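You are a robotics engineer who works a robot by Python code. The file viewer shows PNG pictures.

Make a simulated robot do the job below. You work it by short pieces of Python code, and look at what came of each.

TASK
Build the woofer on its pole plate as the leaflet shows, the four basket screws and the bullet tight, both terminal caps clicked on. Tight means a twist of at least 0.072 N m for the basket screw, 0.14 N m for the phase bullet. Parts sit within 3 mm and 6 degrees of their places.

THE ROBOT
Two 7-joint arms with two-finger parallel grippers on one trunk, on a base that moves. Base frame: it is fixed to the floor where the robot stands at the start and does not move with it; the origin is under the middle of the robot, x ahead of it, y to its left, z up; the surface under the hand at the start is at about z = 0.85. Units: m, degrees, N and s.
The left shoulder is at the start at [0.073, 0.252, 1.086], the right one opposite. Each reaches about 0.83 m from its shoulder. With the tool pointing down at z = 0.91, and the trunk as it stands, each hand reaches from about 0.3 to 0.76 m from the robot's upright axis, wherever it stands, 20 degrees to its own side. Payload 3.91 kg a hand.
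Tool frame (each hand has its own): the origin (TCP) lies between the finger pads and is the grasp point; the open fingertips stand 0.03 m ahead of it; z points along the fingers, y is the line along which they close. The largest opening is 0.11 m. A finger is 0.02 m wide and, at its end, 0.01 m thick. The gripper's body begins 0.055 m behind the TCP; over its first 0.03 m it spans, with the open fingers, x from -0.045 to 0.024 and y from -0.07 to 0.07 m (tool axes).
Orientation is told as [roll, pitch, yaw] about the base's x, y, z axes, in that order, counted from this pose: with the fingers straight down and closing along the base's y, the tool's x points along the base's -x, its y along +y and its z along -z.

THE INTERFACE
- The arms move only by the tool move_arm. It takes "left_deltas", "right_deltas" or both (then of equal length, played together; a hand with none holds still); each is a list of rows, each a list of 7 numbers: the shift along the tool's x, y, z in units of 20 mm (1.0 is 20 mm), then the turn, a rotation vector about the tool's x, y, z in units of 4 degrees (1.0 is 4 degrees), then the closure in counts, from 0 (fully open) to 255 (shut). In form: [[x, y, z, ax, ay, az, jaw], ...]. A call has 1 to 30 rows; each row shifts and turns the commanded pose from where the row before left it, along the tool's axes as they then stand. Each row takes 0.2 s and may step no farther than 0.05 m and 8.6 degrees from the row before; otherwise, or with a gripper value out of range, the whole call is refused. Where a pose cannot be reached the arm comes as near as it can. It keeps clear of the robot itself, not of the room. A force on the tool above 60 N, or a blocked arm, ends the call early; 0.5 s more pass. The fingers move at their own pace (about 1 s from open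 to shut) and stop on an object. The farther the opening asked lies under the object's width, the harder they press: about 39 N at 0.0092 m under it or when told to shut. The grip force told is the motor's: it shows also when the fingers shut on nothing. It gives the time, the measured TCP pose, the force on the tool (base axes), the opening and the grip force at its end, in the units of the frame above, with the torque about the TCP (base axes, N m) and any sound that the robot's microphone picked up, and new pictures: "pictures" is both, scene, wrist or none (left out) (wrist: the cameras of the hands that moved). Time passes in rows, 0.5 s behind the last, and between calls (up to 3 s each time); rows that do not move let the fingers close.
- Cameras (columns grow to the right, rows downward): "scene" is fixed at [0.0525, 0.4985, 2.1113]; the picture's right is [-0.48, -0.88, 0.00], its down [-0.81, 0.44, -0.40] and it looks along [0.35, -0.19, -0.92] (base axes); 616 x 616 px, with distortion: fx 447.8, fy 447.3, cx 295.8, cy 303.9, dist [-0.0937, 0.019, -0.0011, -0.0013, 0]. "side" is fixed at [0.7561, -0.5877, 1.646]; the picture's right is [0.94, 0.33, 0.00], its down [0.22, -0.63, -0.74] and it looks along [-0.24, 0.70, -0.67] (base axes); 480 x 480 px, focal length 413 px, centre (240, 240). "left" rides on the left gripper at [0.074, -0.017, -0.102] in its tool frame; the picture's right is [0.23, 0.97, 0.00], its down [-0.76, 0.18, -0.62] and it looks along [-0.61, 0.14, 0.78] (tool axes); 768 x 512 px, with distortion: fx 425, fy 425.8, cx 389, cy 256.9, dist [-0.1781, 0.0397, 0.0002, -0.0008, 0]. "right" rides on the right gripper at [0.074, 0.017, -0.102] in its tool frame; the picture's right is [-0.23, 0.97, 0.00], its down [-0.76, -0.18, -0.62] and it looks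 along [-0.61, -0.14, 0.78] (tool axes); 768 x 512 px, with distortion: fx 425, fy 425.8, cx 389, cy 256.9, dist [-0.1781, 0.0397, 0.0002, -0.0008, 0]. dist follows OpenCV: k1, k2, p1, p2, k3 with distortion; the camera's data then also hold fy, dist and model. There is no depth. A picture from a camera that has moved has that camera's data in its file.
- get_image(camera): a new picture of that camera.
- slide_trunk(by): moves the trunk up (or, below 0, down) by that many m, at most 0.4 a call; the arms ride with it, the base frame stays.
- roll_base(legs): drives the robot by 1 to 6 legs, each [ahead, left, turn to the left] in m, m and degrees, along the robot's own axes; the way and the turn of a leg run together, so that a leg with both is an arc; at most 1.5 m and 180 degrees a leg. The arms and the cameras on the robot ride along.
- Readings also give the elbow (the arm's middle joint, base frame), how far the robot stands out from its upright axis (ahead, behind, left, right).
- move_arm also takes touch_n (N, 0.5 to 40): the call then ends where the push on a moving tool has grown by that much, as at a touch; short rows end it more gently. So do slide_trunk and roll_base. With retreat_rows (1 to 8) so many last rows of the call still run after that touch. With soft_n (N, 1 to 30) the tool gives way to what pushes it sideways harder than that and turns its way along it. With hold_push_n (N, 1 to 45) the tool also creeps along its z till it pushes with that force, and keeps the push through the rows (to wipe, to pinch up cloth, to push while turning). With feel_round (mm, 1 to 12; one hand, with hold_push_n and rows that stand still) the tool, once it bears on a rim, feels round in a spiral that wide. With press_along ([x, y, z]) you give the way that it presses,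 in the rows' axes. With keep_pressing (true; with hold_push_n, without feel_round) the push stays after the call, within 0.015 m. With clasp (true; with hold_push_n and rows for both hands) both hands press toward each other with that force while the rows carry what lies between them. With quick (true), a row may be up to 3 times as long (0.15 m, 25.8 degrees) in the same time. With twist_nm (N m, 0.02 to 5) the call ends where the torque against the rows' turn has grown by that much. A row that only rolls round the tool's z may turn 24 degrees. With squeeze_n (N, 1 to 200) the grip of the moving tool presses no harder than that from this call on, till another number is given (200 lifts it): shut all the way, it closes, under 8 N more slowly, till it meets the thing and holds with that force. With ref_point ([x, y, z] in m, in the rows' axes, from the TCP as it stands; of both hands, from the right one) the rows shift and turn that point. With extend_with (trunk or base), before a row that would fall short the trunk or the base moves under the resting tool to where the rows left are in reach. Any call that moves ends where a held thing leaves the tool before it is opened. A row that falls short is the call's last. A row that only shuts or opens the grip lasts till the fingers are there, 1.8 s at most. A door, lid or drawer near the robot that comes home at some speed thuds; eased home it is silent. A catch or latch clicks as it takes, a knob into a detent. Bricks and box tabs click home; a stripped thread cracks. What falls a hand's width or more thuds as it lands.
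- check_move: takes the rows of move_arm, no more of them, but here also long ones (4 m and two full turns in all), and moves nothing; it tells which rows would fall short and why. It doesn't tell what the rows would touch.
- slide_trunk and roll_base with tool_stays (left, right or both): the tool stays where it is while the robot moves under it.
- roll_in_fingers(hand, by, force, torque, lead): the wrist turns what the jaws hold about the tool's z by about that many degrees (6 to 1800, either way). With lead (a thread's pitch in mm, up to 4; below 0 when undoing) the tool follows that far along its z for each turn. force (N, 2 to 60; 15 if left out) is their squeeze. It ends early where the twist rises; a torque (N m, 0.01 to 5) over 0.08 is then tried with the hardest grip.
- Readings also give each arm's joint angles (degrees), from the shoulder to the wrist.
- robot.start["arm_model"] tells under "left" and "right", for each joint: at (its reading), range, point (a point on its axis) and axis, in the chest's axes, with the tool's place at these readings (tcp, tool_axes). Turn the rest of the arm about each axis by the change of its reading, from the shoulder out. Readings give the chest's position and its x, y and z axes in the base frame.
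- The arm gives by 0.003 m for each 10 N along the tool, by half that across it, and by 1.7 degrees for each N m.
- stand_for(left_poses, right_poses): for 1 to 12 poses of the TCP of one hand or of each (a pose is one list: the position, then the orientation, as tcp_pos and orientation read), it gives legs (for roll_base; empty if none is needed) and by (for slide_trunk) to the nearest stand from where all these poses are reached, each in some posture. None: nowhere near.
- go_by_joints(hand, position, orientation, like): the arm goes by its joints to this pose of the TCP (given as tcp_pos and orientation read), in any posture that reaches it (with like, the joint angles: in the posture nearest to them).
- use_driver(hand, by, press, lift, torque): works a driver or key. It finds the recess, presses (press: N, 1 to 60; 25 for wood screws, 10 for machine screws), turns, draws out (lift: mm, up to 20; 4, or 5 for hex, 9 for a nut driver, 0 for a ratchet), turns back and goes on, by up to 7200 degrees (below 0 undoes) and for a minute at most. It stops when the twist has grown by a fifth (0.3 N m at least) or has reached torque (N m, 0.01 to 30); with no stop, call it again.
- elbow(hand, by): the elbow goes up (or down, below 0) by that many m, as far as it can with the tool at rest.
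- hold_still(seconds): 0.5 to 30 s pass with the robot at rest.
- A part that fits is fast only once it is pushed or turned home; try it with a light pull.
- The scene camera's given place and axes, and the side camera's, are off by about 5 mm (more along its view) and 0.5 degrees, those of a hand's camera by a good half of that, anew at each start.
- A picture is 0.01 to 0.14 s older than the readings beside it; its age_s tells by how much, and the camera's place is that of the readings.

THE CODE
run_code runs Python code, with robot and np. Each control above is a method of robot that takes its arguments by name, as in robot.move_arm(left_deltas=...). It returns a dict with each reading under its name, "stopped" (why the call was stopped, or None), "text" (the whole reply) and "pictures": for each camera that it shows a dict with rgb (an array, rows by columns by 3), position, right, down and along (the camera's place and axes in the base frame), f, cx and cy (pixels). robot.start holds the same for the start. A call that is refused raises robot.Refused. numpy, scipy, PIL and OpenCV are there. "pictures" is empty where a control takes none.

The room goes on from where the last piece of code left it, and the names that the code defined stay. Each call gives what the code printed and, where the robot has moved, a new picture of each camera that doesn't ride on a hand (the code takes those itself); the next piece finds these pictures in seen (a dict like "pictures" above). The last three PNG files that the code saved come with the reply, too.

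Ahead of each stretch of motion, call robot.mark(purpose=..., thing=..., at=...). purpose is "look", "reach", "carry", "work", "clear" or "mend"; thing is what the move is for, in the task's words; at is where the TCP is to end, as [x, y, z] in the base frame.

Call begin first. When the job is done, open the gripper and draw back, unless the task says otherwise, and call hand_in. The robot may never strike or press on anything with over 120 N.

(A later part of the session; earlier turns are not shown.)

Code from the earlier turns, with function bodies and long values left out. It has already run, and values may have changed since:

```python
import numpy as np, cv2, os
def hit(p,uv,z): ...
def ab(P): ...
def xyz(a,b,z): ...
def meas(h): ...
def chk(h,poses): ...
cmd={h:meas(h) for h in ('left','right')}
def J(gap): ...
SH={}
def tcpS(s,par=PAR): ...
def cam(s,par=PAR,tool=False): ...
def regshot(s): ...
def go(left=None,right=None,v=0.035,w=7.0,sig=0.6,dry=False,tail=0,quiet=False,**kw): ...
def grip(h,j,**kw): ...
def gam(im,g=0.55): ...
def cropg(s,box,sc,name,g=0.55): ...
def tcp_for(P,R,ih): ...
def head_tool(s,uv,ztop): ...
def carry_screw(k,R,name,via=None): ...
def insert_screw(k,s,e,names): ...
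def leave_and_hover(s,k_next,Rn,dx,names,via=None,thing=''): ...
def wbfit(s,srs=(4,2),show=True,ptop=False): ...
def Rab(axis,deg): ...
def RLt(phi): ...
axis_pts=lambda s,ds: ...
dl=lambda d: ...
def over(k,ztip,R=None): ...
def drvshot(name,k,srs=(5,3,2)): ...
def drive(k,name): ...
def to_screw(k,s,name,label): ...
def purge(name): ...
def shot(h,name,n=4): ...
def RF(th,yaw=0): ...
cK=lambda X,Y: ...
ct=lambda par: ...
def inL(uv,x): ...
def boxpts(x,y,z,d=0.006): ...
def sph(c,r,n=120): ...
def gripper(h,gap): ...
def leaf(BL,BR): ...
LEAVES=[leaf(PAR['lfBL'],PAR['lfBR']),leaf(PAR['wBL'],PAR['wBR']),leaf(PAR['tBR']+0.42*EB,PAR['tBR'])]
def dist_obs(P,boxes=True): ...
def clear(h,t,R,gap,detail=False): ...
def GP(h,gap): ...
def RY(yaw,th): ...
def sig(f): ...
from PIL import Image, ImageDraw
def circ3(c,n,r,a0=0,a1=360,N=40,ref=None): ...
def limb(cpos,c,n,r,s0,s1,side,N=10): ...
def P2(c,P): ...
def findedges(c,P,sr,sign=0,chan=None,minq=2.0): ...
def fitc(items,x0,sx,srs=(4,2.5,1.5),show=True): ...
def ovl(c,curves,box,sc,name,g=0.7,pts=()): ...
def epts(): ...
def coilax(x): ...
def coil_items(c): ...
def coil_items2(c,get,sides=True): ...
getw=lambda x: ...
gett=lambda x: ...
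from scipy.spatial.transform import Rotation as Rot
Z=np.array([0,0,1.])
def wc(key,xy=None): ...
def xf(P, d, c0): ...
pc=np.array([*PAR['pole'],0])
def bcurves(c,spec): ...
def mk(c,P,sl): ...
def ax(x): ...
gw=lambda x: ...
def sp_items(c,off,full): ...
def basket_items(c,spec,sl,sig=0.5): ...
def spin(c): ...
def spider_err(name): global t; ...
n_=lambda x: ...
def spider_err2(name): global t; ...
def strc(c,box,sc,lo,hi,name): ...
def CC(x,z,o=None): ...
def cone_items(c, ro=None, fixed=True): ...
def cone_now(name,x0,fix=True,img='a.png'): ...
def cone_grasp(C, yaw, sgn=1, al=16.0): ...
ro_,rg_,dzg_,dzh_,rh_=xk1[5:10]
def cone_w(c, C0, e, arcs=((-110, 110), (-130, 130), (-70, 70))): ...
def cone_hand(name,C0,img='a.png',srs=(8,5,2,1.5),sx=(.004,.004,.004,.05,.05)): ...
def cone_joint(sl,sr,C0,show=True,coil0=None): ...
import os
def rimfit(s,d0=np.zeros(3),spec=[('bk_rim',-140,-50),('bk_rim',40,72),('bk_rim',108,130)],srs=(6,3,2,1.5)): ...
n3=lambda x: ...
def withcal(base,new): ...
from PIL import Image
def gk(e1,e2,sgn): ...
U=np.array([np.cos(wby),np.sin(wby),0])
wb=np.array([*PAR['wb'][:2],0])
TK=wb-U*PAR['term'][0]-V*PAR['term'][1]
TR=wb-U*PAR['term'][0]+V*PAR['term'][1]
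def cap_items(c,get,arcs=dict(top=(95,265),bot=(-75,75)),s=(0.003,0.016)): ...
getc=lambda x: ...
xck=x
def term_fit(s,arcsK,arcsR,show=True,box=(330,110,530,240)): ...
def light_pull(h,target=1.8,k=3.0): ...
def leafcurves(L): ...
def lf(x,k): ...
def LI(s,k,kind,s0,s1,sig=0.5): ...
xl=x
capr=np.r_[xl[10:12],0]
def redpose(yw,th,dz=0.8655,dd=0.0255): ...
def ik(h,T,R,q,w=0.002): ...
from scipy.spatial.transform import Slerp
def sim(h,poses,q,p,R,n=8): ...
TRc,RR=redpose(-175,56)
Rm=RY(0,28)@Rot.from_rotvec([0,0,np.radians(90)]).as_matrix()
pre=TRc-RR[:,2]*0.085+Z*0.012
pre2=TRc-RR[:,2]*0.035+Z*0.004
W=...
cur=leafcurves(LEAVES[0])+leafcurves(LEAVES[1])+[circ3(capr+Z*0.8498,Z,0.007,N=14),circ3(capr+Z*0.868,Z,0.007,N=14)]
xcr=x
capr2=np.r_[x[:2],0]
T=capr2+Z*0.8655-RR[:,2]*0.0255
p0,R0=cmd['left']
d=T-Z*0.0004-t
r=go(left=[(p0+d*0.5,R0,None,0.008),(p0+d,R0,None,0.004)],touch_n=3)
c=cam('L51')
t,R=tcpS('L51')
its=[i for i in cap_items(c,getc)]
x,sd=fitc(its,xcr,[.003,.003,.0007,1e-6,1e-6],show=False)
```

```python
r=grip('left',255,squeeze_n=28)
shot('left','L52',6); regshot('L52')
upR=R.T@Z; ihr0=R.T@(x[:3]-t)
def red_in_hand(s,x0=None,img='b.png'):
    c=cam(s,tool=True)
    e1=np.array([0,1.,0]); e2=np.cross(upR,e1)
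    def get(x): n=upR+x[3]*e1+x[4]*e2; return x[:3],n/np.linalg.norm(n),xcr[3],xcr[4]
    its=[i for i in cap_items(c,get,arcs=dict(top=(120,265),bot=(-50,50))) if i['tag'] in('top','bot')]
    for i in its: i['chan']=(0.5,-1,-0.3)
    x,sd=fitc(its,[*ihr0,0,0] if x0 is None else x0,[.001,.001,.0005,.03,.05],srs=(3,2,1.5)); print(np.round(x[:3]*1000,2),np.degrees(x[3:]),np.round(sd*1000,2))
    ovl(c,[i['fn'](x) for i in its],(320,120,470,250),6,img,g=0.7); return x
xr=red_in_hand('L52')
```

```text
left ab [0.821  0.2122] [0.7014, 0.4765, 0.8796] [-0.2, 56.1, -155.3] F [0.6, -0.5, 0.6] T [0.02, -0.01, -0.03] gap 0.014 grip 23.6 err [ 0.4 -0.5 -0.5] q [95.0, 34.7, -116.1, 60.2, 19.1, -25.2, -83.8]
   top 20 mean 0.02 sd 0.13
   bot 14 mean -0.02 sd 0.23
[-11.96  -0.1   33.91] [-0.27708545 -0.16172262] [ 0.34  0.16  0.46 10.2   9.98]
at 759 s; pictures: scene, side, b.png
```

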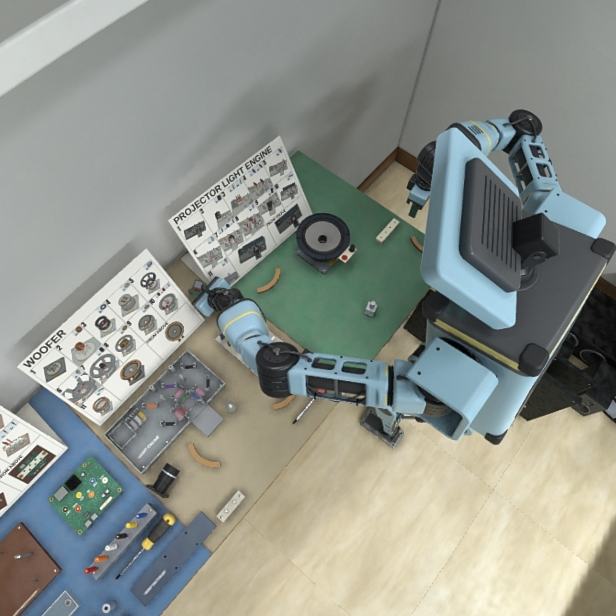

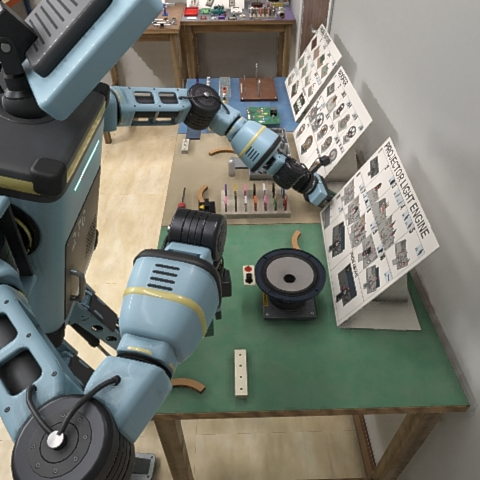

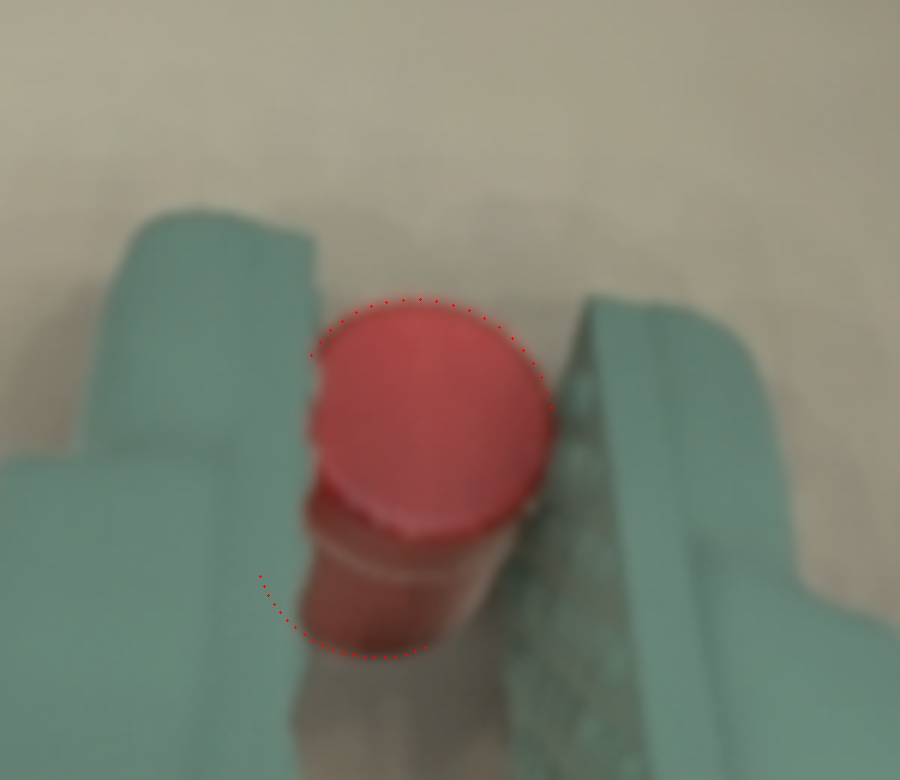

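```python
p0,R0=cmd['left']; t,R=tcpS('L52'); off=t-p0
ihr=np.array([-0.01196,0,0.0339])
R2=Rot.from_rotvec(Z*np.radians(-30)).as_matrix()@R0
Th=tcp_for(TR+Z*(0.9434+0.0175),R2,ihr)
W=[(p0-R0[:,2]*0.012+Z*0.002,R0,None,0.005),(p0-R0[:,2]*0.085+Z*0.014,R0,None,0.018),(p0-R0[:,2]*0.15+Z*0.04,R0,None,0.035),(Th+Z*0.035-R2[:,2]*[.03,.03,0],R2,None,0.04),(Th,R2,None,0.012)]
pp,RR_=p0,R0
for b in W:
    sl=Slerp([0,1],Rot.from_matrix([RR_,b[1]])); print([round(clear('left',pp*(1-s)+b[0]*s,sl(s).as_matrix(),0.014)*1000) for s in np.linspace(0,1,6)],ab(b[0]),round(b[0][2],3)); pp,RR_=b[0],b[1]
m=chk('left',[(w[0],w[1]) for w in W]+[(Th-Z*0.025,R2)]); print(m)
if m=='every row is in reach':
    robot.mark(purpose='carry',thing='red terminal cap',at=(Th-Z*0.0175).tolist())
    r=go(left=W); print(r['stopped'])
    shot('left','L53',6); regshot('L53'); shot('right','R86',6); regshot('R86')
    cropg('L53',(260,100,580,340),3.4,'a.png',g=0.55)
    cropg('R86',(620,150,768,290),7,'b.png',g=0.6)
```

```text
[6, 8, 8, 8, 8, 8] [0.8108 0.2119] 0.889
[8, 8, 10, 16, 19, 24] [0.7505 0.2066] 0.942
[24, 36, 49, 61, 73, 78] [0.6969 0.2019] 1.004
[78, 74, 115, 153, 165, 169] [ 0.4988 -0.1206] 1.025
[169, 162, 155, 148, 141, 134] [ 0.5214 -0.1311] 0.99
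every row is in reach
left ab [ 0.5211 -0.1309] [0.5347, 0.0524, 0.9888] [0.1, 56.0, 174.6] F [0.5, 0.2, 0.3] T [-0.02, 0.0, 0.04] gap 0.014 grip 23.9 err [-0.4  0.1 -1. ] q [104.5, 22.9, -114.1, 129.9, 13.8, -76.1, -77.9]
None
at 765 s; pictures: scene, side, a.png, b.png
```

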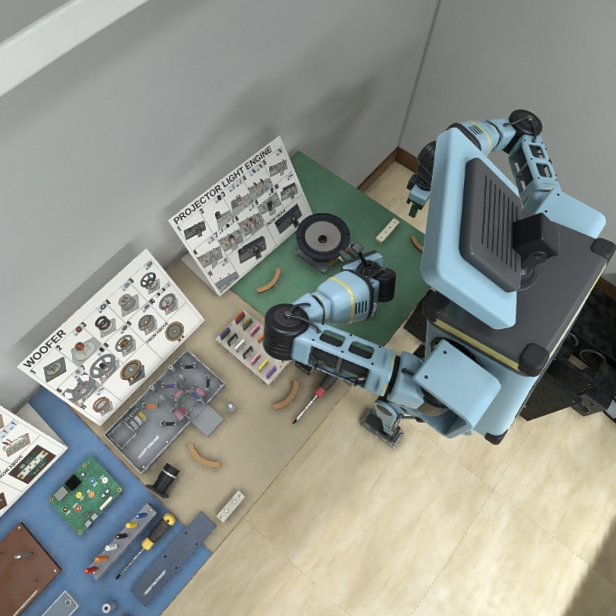

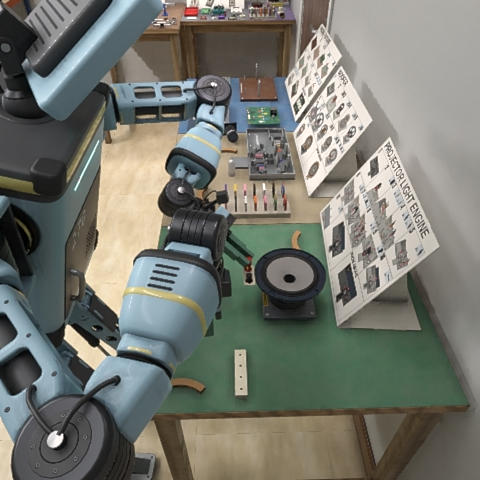

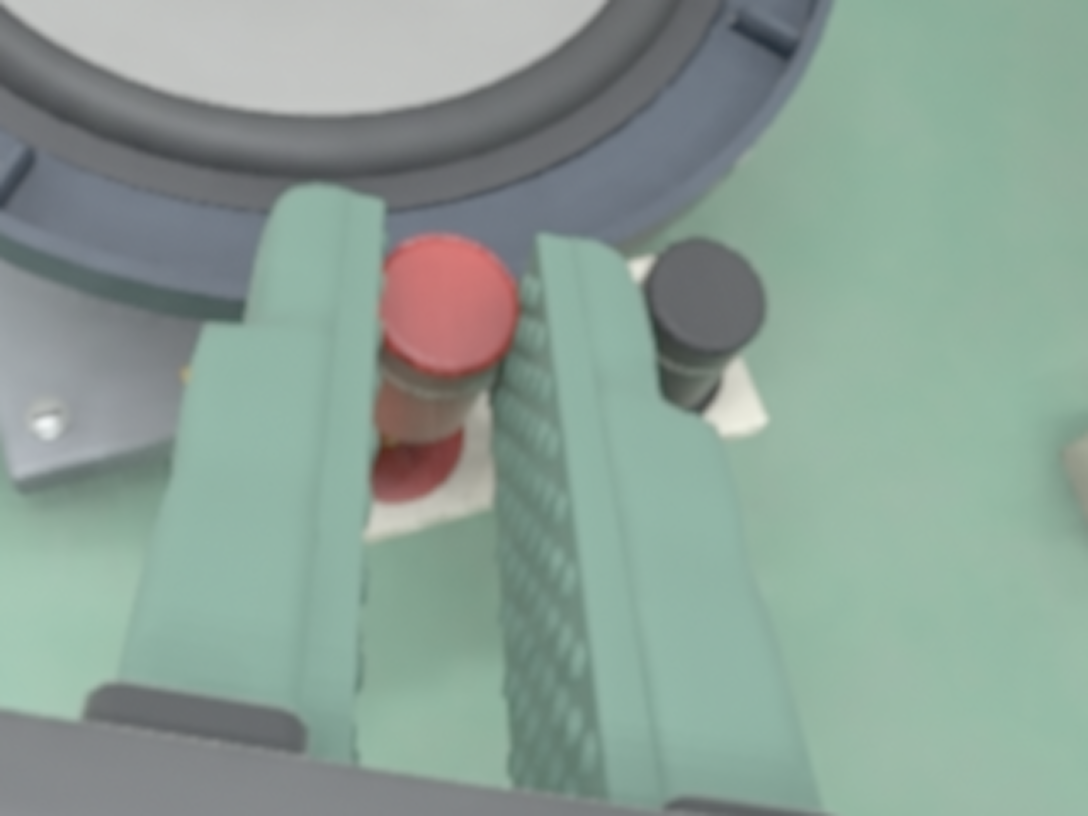

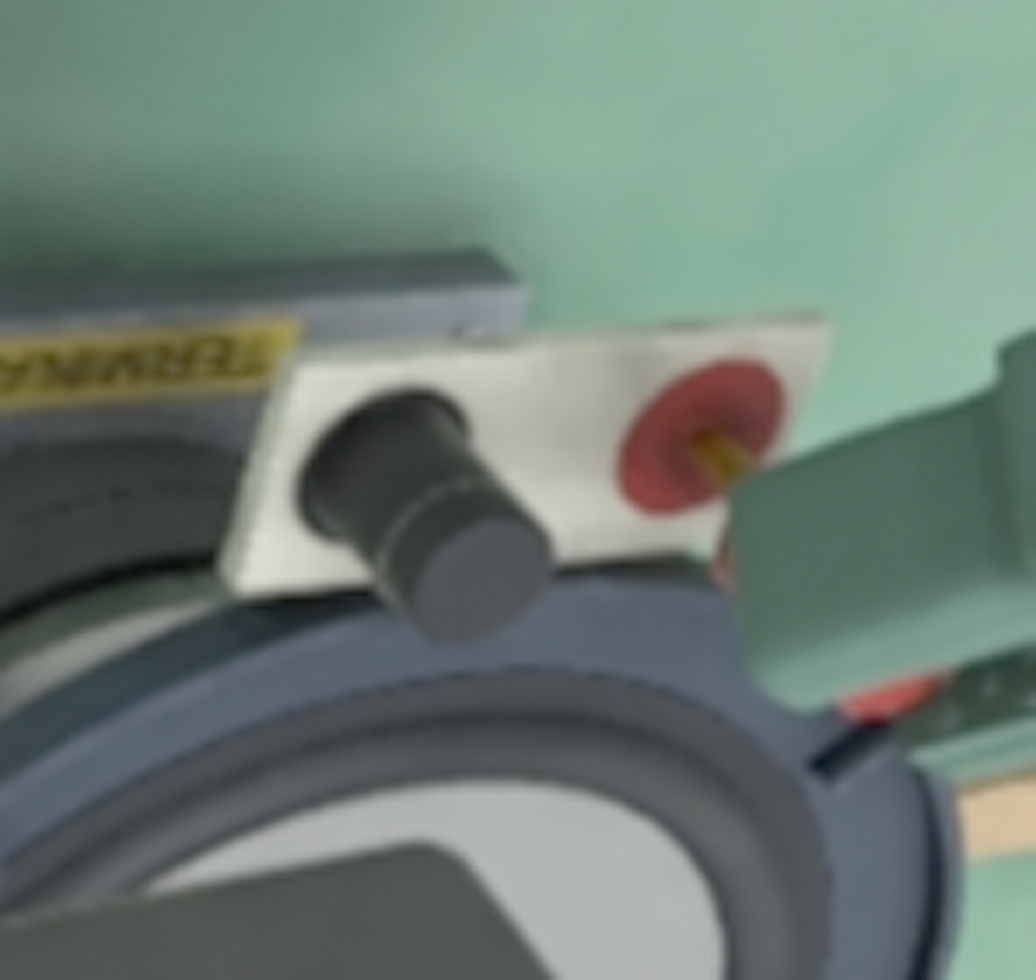

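```python
def red_off(s,show=True,disc=(-20,60)):
    c=cam(s); t,R=tcpS(s); cp_=c['position']
    its=[dict(c=c,tag='blk',fn=lambda x:circ3(TK+Z*(0.9434+0.0186)+x[:3],Z,0.00712,110,285,25,cp_-TK),sig=0.3),
         dict(c=c,tag='cone',fn=lambda x:circ3(wb+Z*0.9431+x[:3]+np.r_[x[3:5],0],Z,rg_*1.015,-35,40,30,cp_-wb),sig=0.4),
         dict(c=c,tag='rim',fn=lambda x:circ3(wc('bk_rim')[0]+x[:3],Z,wc('bk_rim')[1],42,65,12,cp_-wb),sig=0.5)]
    if disc: its.append(dict(c=c,tag='disc',fn=lambda x:circ3(TR+Z*0.9434+x[:3],Z,0.0093,*disc,14,cp_-TR),sig=0.3,chan=(0,1,0.5)))
    x,sd=fitc(its,[0,0,0,0,0],[.003,.003,.001,.0005,.0005],srs=(5,3,2),show=show)
    xr_=red_in_hand(s,xr,'t.png'); os.remove('t.png')
    B=t+R@ihr; e=B-(TR+Z*0.9434+x[:3]); print(np.round(x*1000,2),np.round(sd*1000,2),'cap - pin',np.round(e*1000,2),'axis',np.degrees((R@upR)[:2]))
    ovl(c,[i['fn'](x) for i in its]+[circ3(B,R@upR,0.007,N=30)],(260,60,580,300),3.4,'a.png',g=0.55); return e
e=red_off('L53')
```

```text
blk 25 mean 0.09 sd 0.20
   cone 30 mean 0.01 sd 0.10
   rim 8 mean 0.59 sd 0.11
   disc 9 mean -0.05 sd 0.62
   top 20 mean 0.14 sd 0.44
   bot 12 mean -0.00 sd 0.44
[-12.11   0.07  33.66] [-0.63600566  1.29863612] [ 0.4   0.19  0.53 12.35 12.39]
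[-0.16  0.16  1.04 -0.28  0.34] [0.18 0.15 0.33 0.06 0.17] cap - pin [-0.   -0.78 15.44] axis [0.09506558 0.22942717]
at 765 s; pictures: a.png
```

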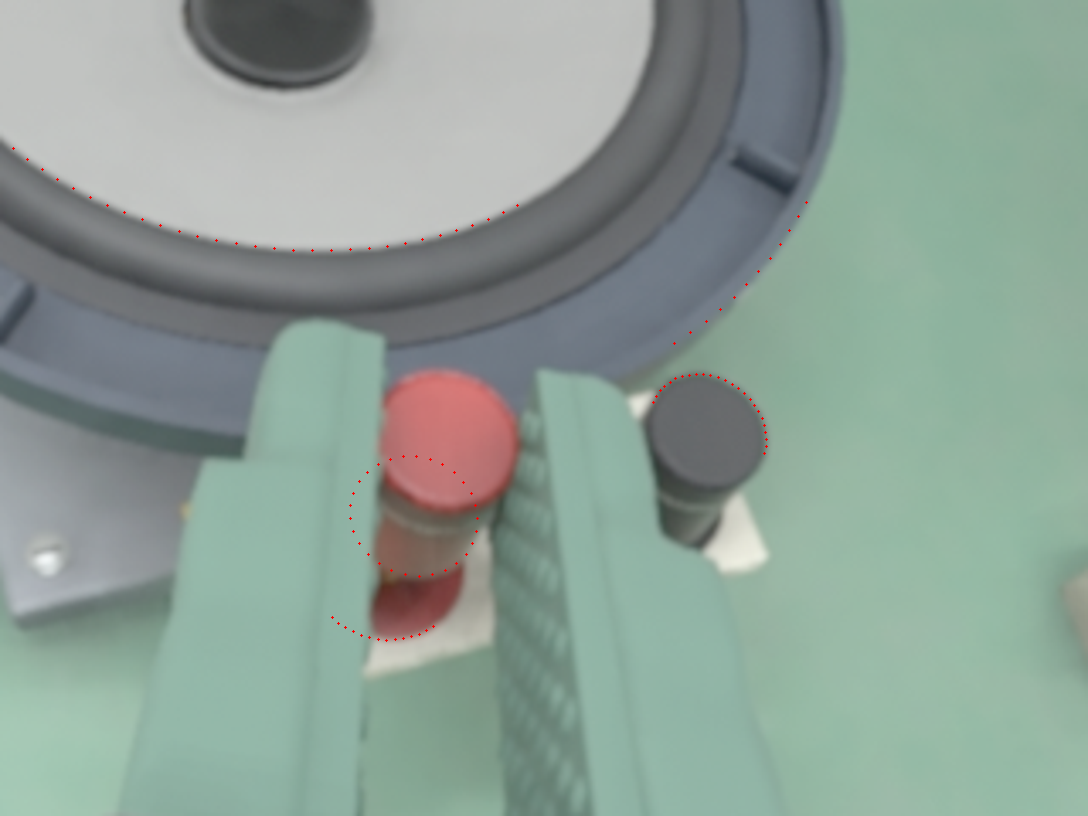

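```python
e=red_off('L53',disc=(10,95))
p0,R0=cmd['left']
r=go(left=[(p0+[-e[0],-e[1],-(e[2]-0.0122)],R0,None,0.002)],touch_n=3); print(r['stopped'])
shot('left','L54',6); regshot('L54')
e=red_off('L54',show=False,disc=(10,85))
```

```text
blk 25 mean 0.16 sd 0.29
   cone 30 mean 0.01 sd 0.11
   rim 8 mean 0.42 sd 0.11
   disc 14 mean 0.13 sd 0.36
   top 20 mean 0.14 sd 0.44
   bot 12 mean -0.00 sd 0.44
[-12.11   0.07  33.66] [-0.63600566  1.29863612] [ 0.4   0.19  0.53 12.35 12.39]
[ 0.05 -0.08  0.6  -0.21  0.55] [0.16 0.13 0.3  0.07 0.16] cap - pin [-0.21 -0.54 15.88] axis [0.09506558 0.22942717]
left ab [ 0.5213 -0.1307] [0.5348, 0.0527, 0.9863] [0.1, 56.0, 174.6] F [0.8, -0.1, 0.8] T [-0.01, 0.01, 0.01] gap 0.014 grip 23.3 err [-0.5 -0.2  0.2] q [104.2, 22.9, -114.3, 129.7, 13.4, -76.0, -77.8]
None
   top 20 mean 0.10 sd 0.36
   bot 13 mean -0.01 sd 0.29
[-12.2   -0.18  33.58] [0.27377485 1.86856818] [ 0.44  0.2   0.58 12.95 13.47]
[-0.31  0.1   1.32 -0.13  0.35] [0.13 0.12 0.25 0.06 0.14] cap - pin [1.500e-01 1.000e-02 1.311e+01] axis [0.08636822 0.19357555]
at 766 s; pictures: scene, side, a.png
```

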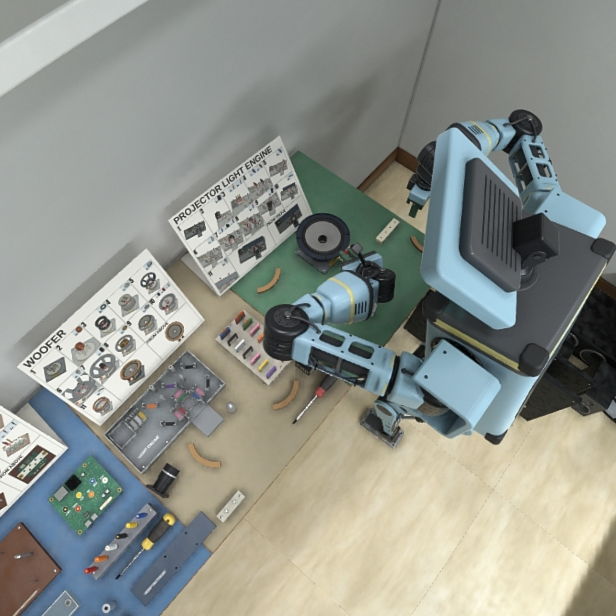

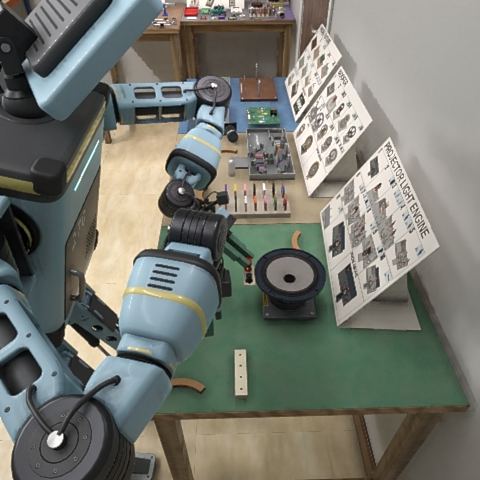

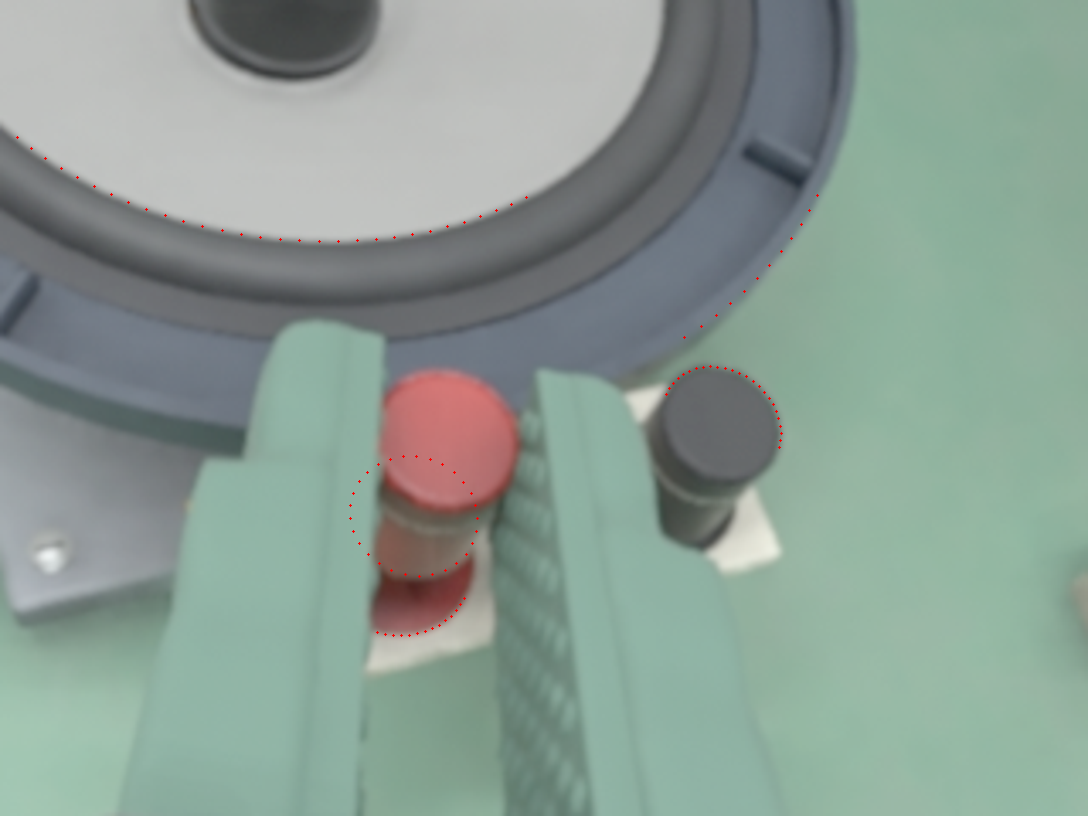

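```python
p0,R0=cmd['left']
robot.mark(purpose='work',thing='red terminal cap',at=(p0-Z*0.013).tolist())
r=go(left=[(p0-Z*0.0170,R0,None,0.002)],touch_n=16); print(r['text'][-40:])
shot('left','L55',6); regshot('L55'); shot('right','R87',6); regshot('R87')
e=red_off('L55',show=False,disc=None)
cropg('R87',(620,150,768,290),7,'b.png',g=0.6)
```

```text
TEXT: ['heard: snap']
left ab [ 0.5208 -0.1306] [0.5343, 0.0526, 0.9735] [-0.1, 56.7, 174.5] F [-3.4, 0.1, 12.3] T [-0.02, -0.12, 0.02] gap 0.014 grip 23.2 err [-1.  -0.3  4.4] q [102.3, 22.7, -115.5, 128.7, 10.3, -76.0, -77.2]
], [0.2654, 0.0956, 0.9594]]
heard: snap
   top 17 mean 0.11 sd 0.52
   bot 12 mean 0.01 sd 0.36
[-12.09  -0.25  33.79] [-0.18549347  1.095131  ] [ 0.36  0.22  0.48 14.23 11.67]
[-0.49  0.1   1.46 -0.17  0.19] [0.49 0.34 0.7  0.06 0.32] cap - pin [-0.2  -0.49  0.44] axis [-0.63392099  0.16479572]
at 769 s; pictures: scene, side, a.png, b.png
```

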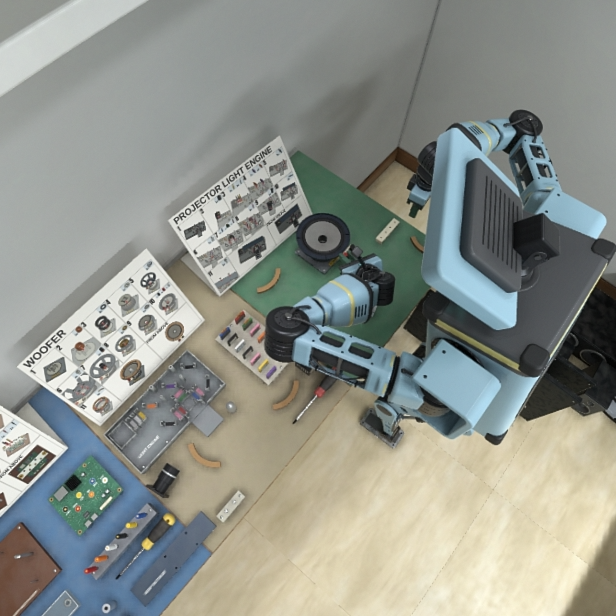

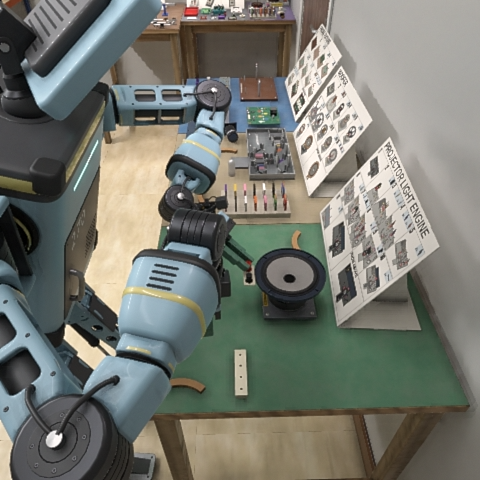

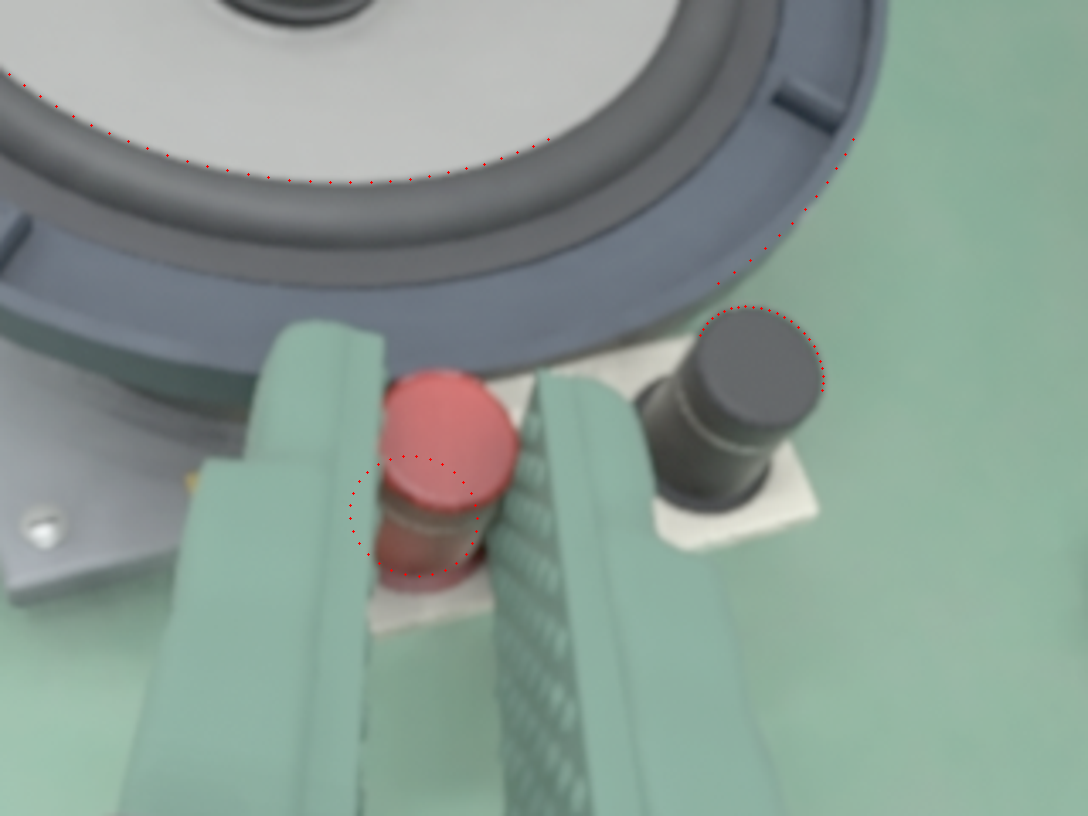

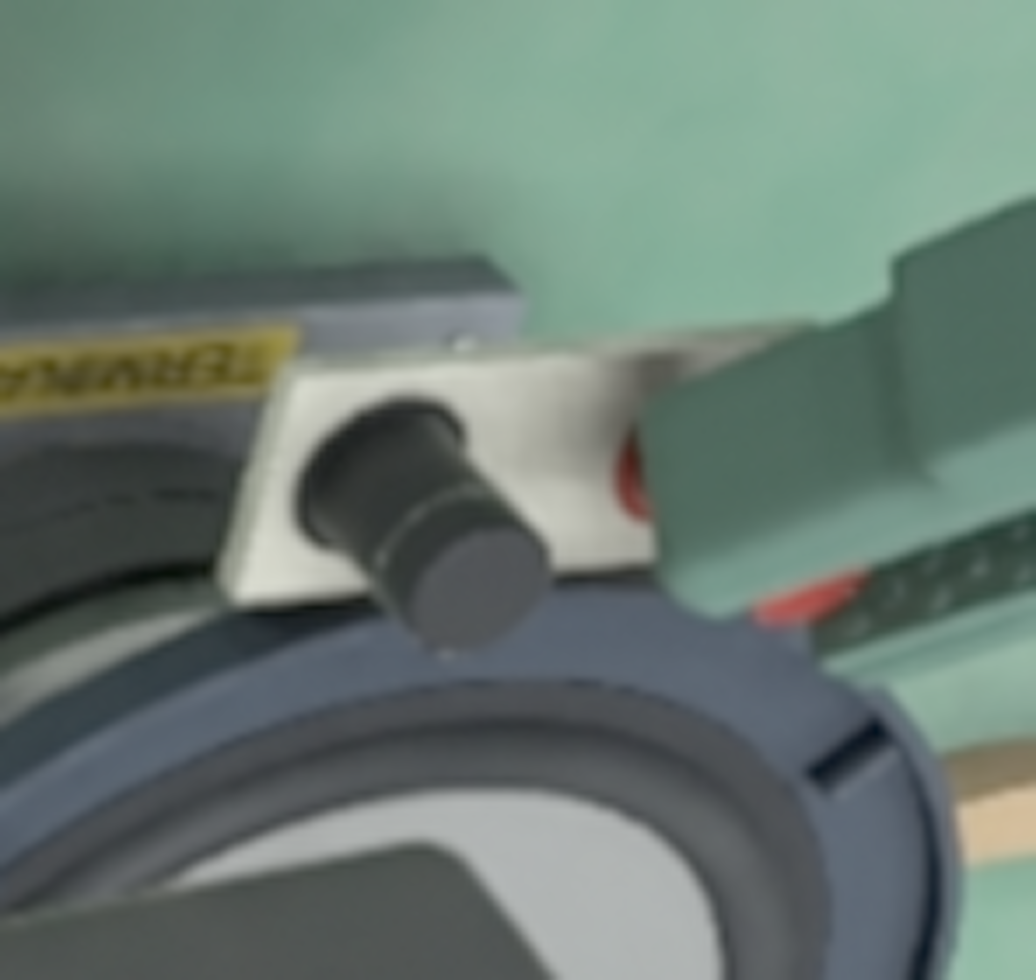

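```python
light_pull('left',target=1.5,k=3.3)
shot('left','L56',6); regshot('L56')
e=red_off('L56',show=False,disc=None)
```

```text
3.63 [-1.33, -1.12, 4.1] [-1.5, -0.3, 4.2] []
1.7 [-1.09, -2.02, 2.49] [-1.3, -2.4, 2.5] []
1.21 [-0.3, -3.11, -1.34] [-0.5, -3.4, -2.5] []
   top 18 mean 0.08 sd 0.52
   bot 12 mean -0.01 sd 0.26
[-12.03  -0.27  33.81] [-0.16060349  0.81037566] [ 0.35  0.2   0.47 13.18 11.29]
[-0.28  0.91  1.21 -0.28 -0.01] [0.45 0.32 0.67 0.06 0.3 ] cap - pin [-0.14 -0.56  0.31] axis [0.27871032 0.12734014]
at 772 s; pictures: scene, side, a.png
```

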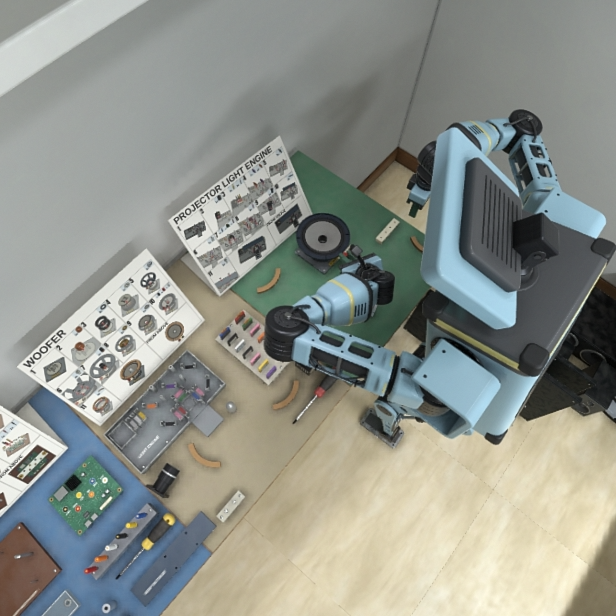

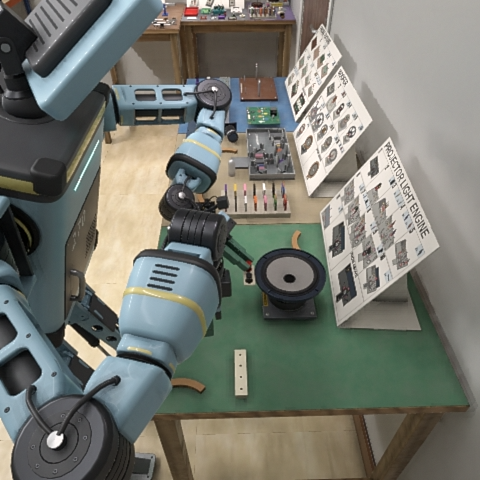

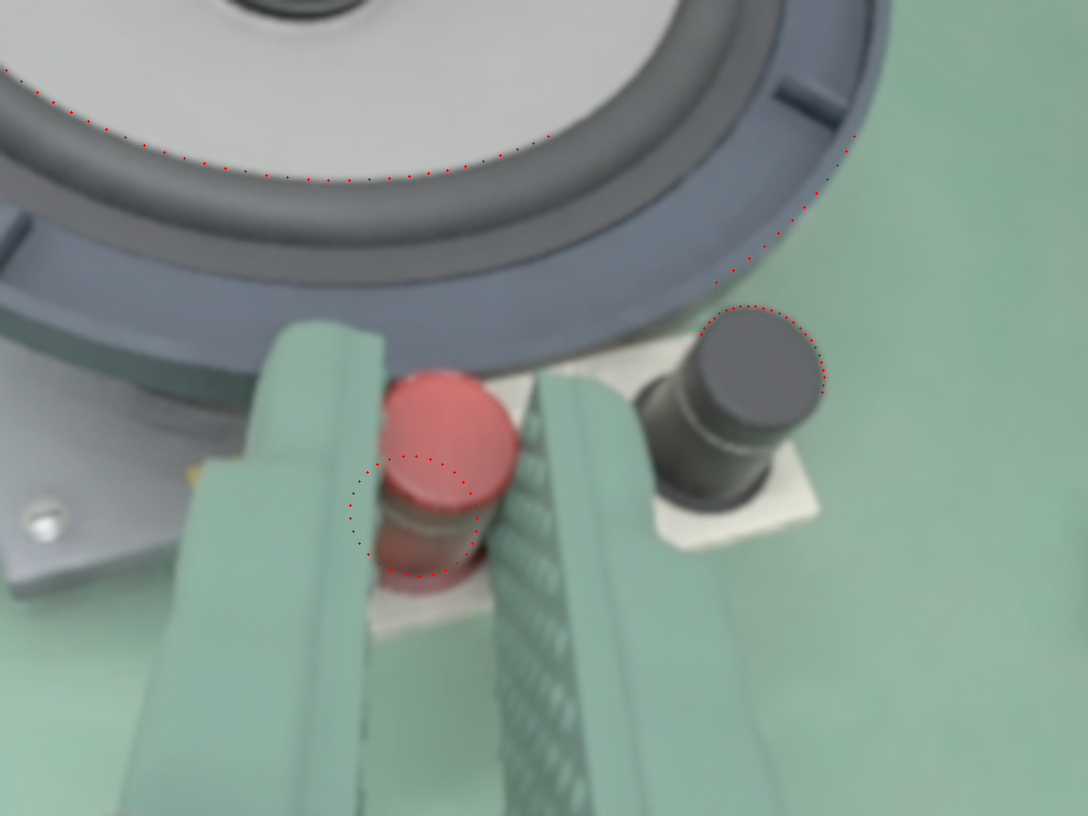

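```python
robot.mark(purpose='clear',thing='red terminal cap',at=(meas('left')[0]+Z*0.04).tolist())
r=grip('left',J(0.021))
Bq=xyz(0.495,0.408,0.875)
ims=[]
for s in SH:
    try: c=cam(s)
    except: continue
    d=Bq-c['position']
    if d@c['along']<0.05: continue
    uv=P2(c,Bq[None])[0]; Hh,Ww=c['rgb'].shape[:2]
    if 10<uv[0]<Ww-10 and 10<uv[1]<(330 if s[0] in 'LR' else Hh-10) and (np.linalg.norm(d)<0.55 or s in('S0','S4','D0','D3')) and (d@c['along'])/np.linalg.norm(d)>0.6:
        hw=int(0.05*c['f']/(d@c['along'])); u,v=uv.astype(int)
        im=Image.fromarray(gam(c['rgb'],0.8) if False else np.clip(c['rgb'],0,255).astype(np.uint8)).crop((u-hw,v-hw,u+hw,v+hw)).resize((280,280),Image.BICUBIC)
        ImageDraw.Draw(im).text((3,3),s+' %.2f el%.0f'%(np.linalg.norm(d),np.degrees(np.arcsin(-d[2]/np.linalg.norm(d)))),fill=(255,0,0)); ims.append(im)
W_=Image.new('RGB',(1120,280*((len(ims)+3)//4)))
for i,im in enumerate(ims): W_.paste(im,((i%4)*280,(i//4)*280))
W_.save('a.png')
```

```text
left ab [ 0.5219 -0.1292] [0.5349, 0.0543, 0.9744] [-0.2, 55.7, 174.4] F [0.0, -0.5, -0.5] T [-0.02, 0.0, 0.0] gap 0.021 grip 0.1 err [-0.4  1.4 -1.2] q [102.9, 22.9, -115.2, 128.8, 11.7, -75.5, -77.7]
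at 773 s; pictures: scene, side, a.png
```

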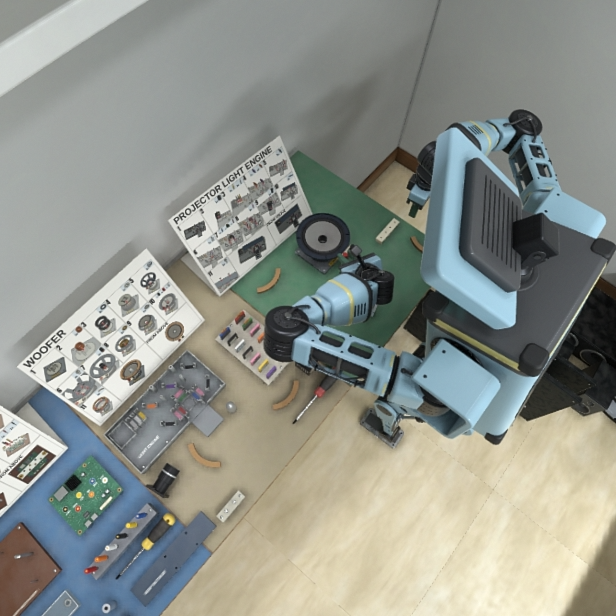

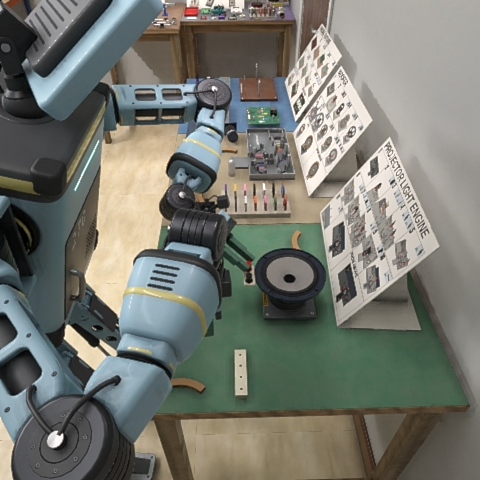

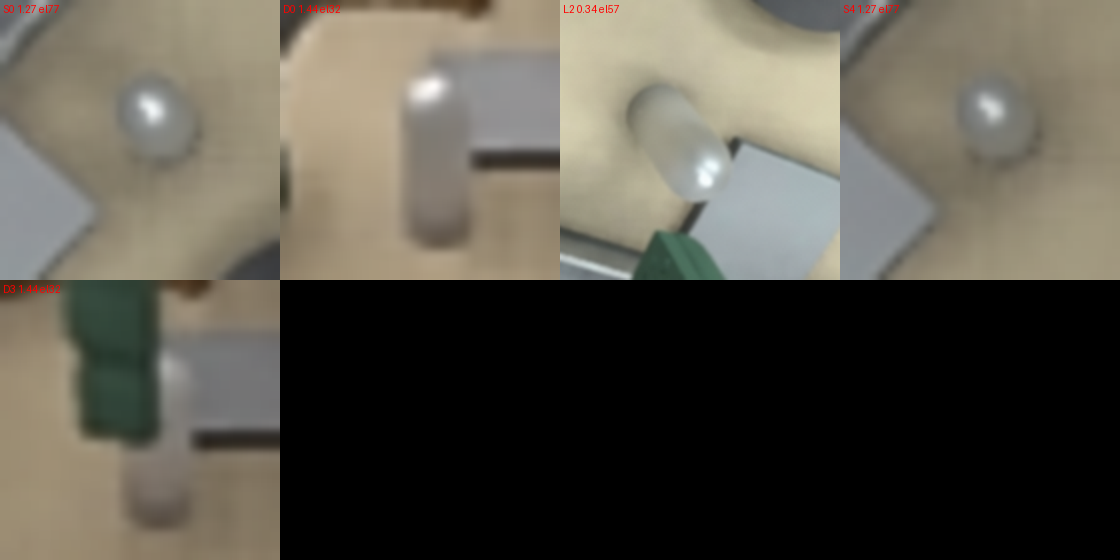

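```python
def nose(cpos,b,n,r,Hc,Hn,a0=-80,a1=80,N=24):
    # silhouette of the half ellipsoid, far side from the base
    n=n/np.linalg.norm(n); C=b+n*Hc
    A=np.eye(3)*r+np.outer(n,n)*(Hn-r); Ai=np.linalg.inv(A)
    q=Ai@(cpos-C); D=np.linalg.norm(q); w=q/D
    u=n-w*(n@w); u/=np.linalg.norm(u); v=np.cross(w,u); tt=np.radians(np.linspace(a0,a1,N))
    S=w/D+np.sqrt(1-1/D**2)*(np.outer(np.cos(tt),u)+np.outer(np.sin(tt),v))
    return C+S@A.T
def bul_items(c,get,parts=('bot','l','r','nose'),s=(0.004,0.04),bot=(-75,75),na=(-70,70),**kw):
    cpos=c['position']
    def F(k):
        def f(x):
            b,n,r,Hc,Hn=get(x)
            return {'nose':lambda:nose(cpos,b,n,r,Hc,Hn,*na),'bot':lambda:circ3(b,n,r,*bot,20,cpos-b),'l':lambda:limb(cpos,b,n,r,*s,1,14),'r':lambda:limb(cpos,b,n,r,*s,-1,14)}[k]()
        return f
    return [dict(c=c,tag=k,fn=F(k),**kw) for k in parts]
getb=lambda x:(x[:3],Z,x[3],x[4],x[5])
c=cam('L2'); uv=P2(c,Bq[None])[0]; hw=int(0.05*c['f']/((Bq-c['position'])@c['along'])); print(uv,hw)
b0=hit(c,uv.astype(int)-hw+np.array([97,113])/280*2*hw,0.8498); print(b0,ab(b0))
its=bul_items(c,getb,minq=1)
x,sd=fitc(its,[*b0,0.012,0.048,0.018],[.003,.003,.0003,.001,.005,.005],srs=(5,3,2)); print(np.round(x*1000,2),np.round(sd*1000,2),ab(x[:3])); xbl=x
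u,v=uv.astype(int); ovl(c,[i['fn'](x) for i in its],(u-hw,v-hw,u+hw,v+hw),6,'a.png',g=0.9)
cmd['left']=meas('left'); p0,R0=cmd['left']
Tb=np.r_[x[:2],0.8498+0.039+0.0298]; Tpl=pc+Z*(0.8967+0.039+0.0298)
for yw in (-90,-130,-60):
    Rb=RY(yw,0)
    print(yw,chk('left',[(p0-R0[:,2]*0.03+Z*0.02,R0),(xyz(0.50,0.12,1.04),Slerp([0,1],Rot.from_matrix([R0,Rb]))(0.55).as_matrix()),(Tb+Z*0.07,Rb),(Tb,Rb),(Tb+Z*0.11,Rb),(Tpl+Z*0.06,RY(-60,0)),(Tpl,RY(-60,0)),(Tpl,RY(-150,0))]),clear('left',Tb,Rb,0.036,True))
```

```text
[568.93722419 153.2418728 ] 70
[[0.33449227 0.54346478 0.8498    ]] [[0.4981]
 [0.3989]]
Traceback (most recent call last):
  File "code173", line 21, in <module>
    x,sd=fitc(its,[*b0,0.012,0.048,0.018],[.003,.003,.0003,.001,.005,.005],srs=(5,3,2)); print(np.round(x*1000,2),np.round(sd*1000,2),ab(x[:3])); xbl=x
         ~~~~^^^^^^^^^^^^^^^^^^^^^^^^^^^^^^^^^^^^^^^^^^^^^^^^^^^^^^^^^^^^^^^^^^^^^^^^^^
  File "code107", line 37, in fitc
    x0=np.array(x0,float);sx=np.array(sx,float);x=x0.copy()
ValueError: setting an array element with a sequence. The requested array has an inhomogeneous shape after 1 dimensions. The detected shape was (4,) + inhomogeneous part.
at 773 s; pictures: none, as the robot has not moved
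```

```python
b0=np.ravel(b0)
x,sd=fitc(its,[*b0,0.012,0.048,0.018],[.003,.003,.0003,.001,.005,.005],srs=(5,3,2)); print(np.round(x*1000,2),np.round(sd*1000,2),ab(x[:3])); xbl=x
u,v=uv.astype(int); ovl(c,[i['fn'](x) for i in its],(u-hw,v-hw,u+hw,v+hw),6,'a.png',g=0.9)
cmd['left']=meas('left'); p0,R0=cmd['left']
Tb=np.r_[x[:2],0.8498+0.039+0.0298]; Tpl=pc+Z*(0.8967+0.039+0.0298)
for yw in (-90,-130,-60):
    Rb=RY(yw,0)
    print(yw,chk('left',[(p0-R0[:,2]*0.03+Z*0.02,R0),(xyz(0.50,0.12,1.04),Slerp([0,1],Rot.from_matrix([R0,Rb]))(0.55).as_matrix()),(Tb+Z*0.07,Rb),(Tb,Rb),(Tb+Z*0.11,Rb),(Tpl+Z*0.06,RY(-60,0)),(Tpl,RY(-60,0)),(Tpl,RY(-150,0))]),clear('left',Tb,Rb,0.036,True))
```

```text
bot 20 mean 0.09 sd 0.25
   l 11 mean 0.12 sd 0.51
   r 12 mean 0.08 sd 0.19
   nose 21 mean -0.01 sd 0.31
[334.7  542.02 849.79  12.03  46.68  15.4 ] [0.07 0.23 0.3  0.07 1.08 1.62] [0.4978 0.3975]
-90 every row is in reach {'fing': 4, 'rail': 84, 'box': 86, 'flange': 128, 'motor': 160, 'cam': 126}
-130 every row is in reach {'fing': 4, 'rail': 84, 'box': 91, 'flange': 128, 'motor': 160, 'cam': 117}
-60 every row is in reach {'fing': 3, 'rail': 84, 'box': 85, 'flange': 128, 'motor': 160, 'cam': 143}
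at 773 s; pictures: scene, side, a.png
```

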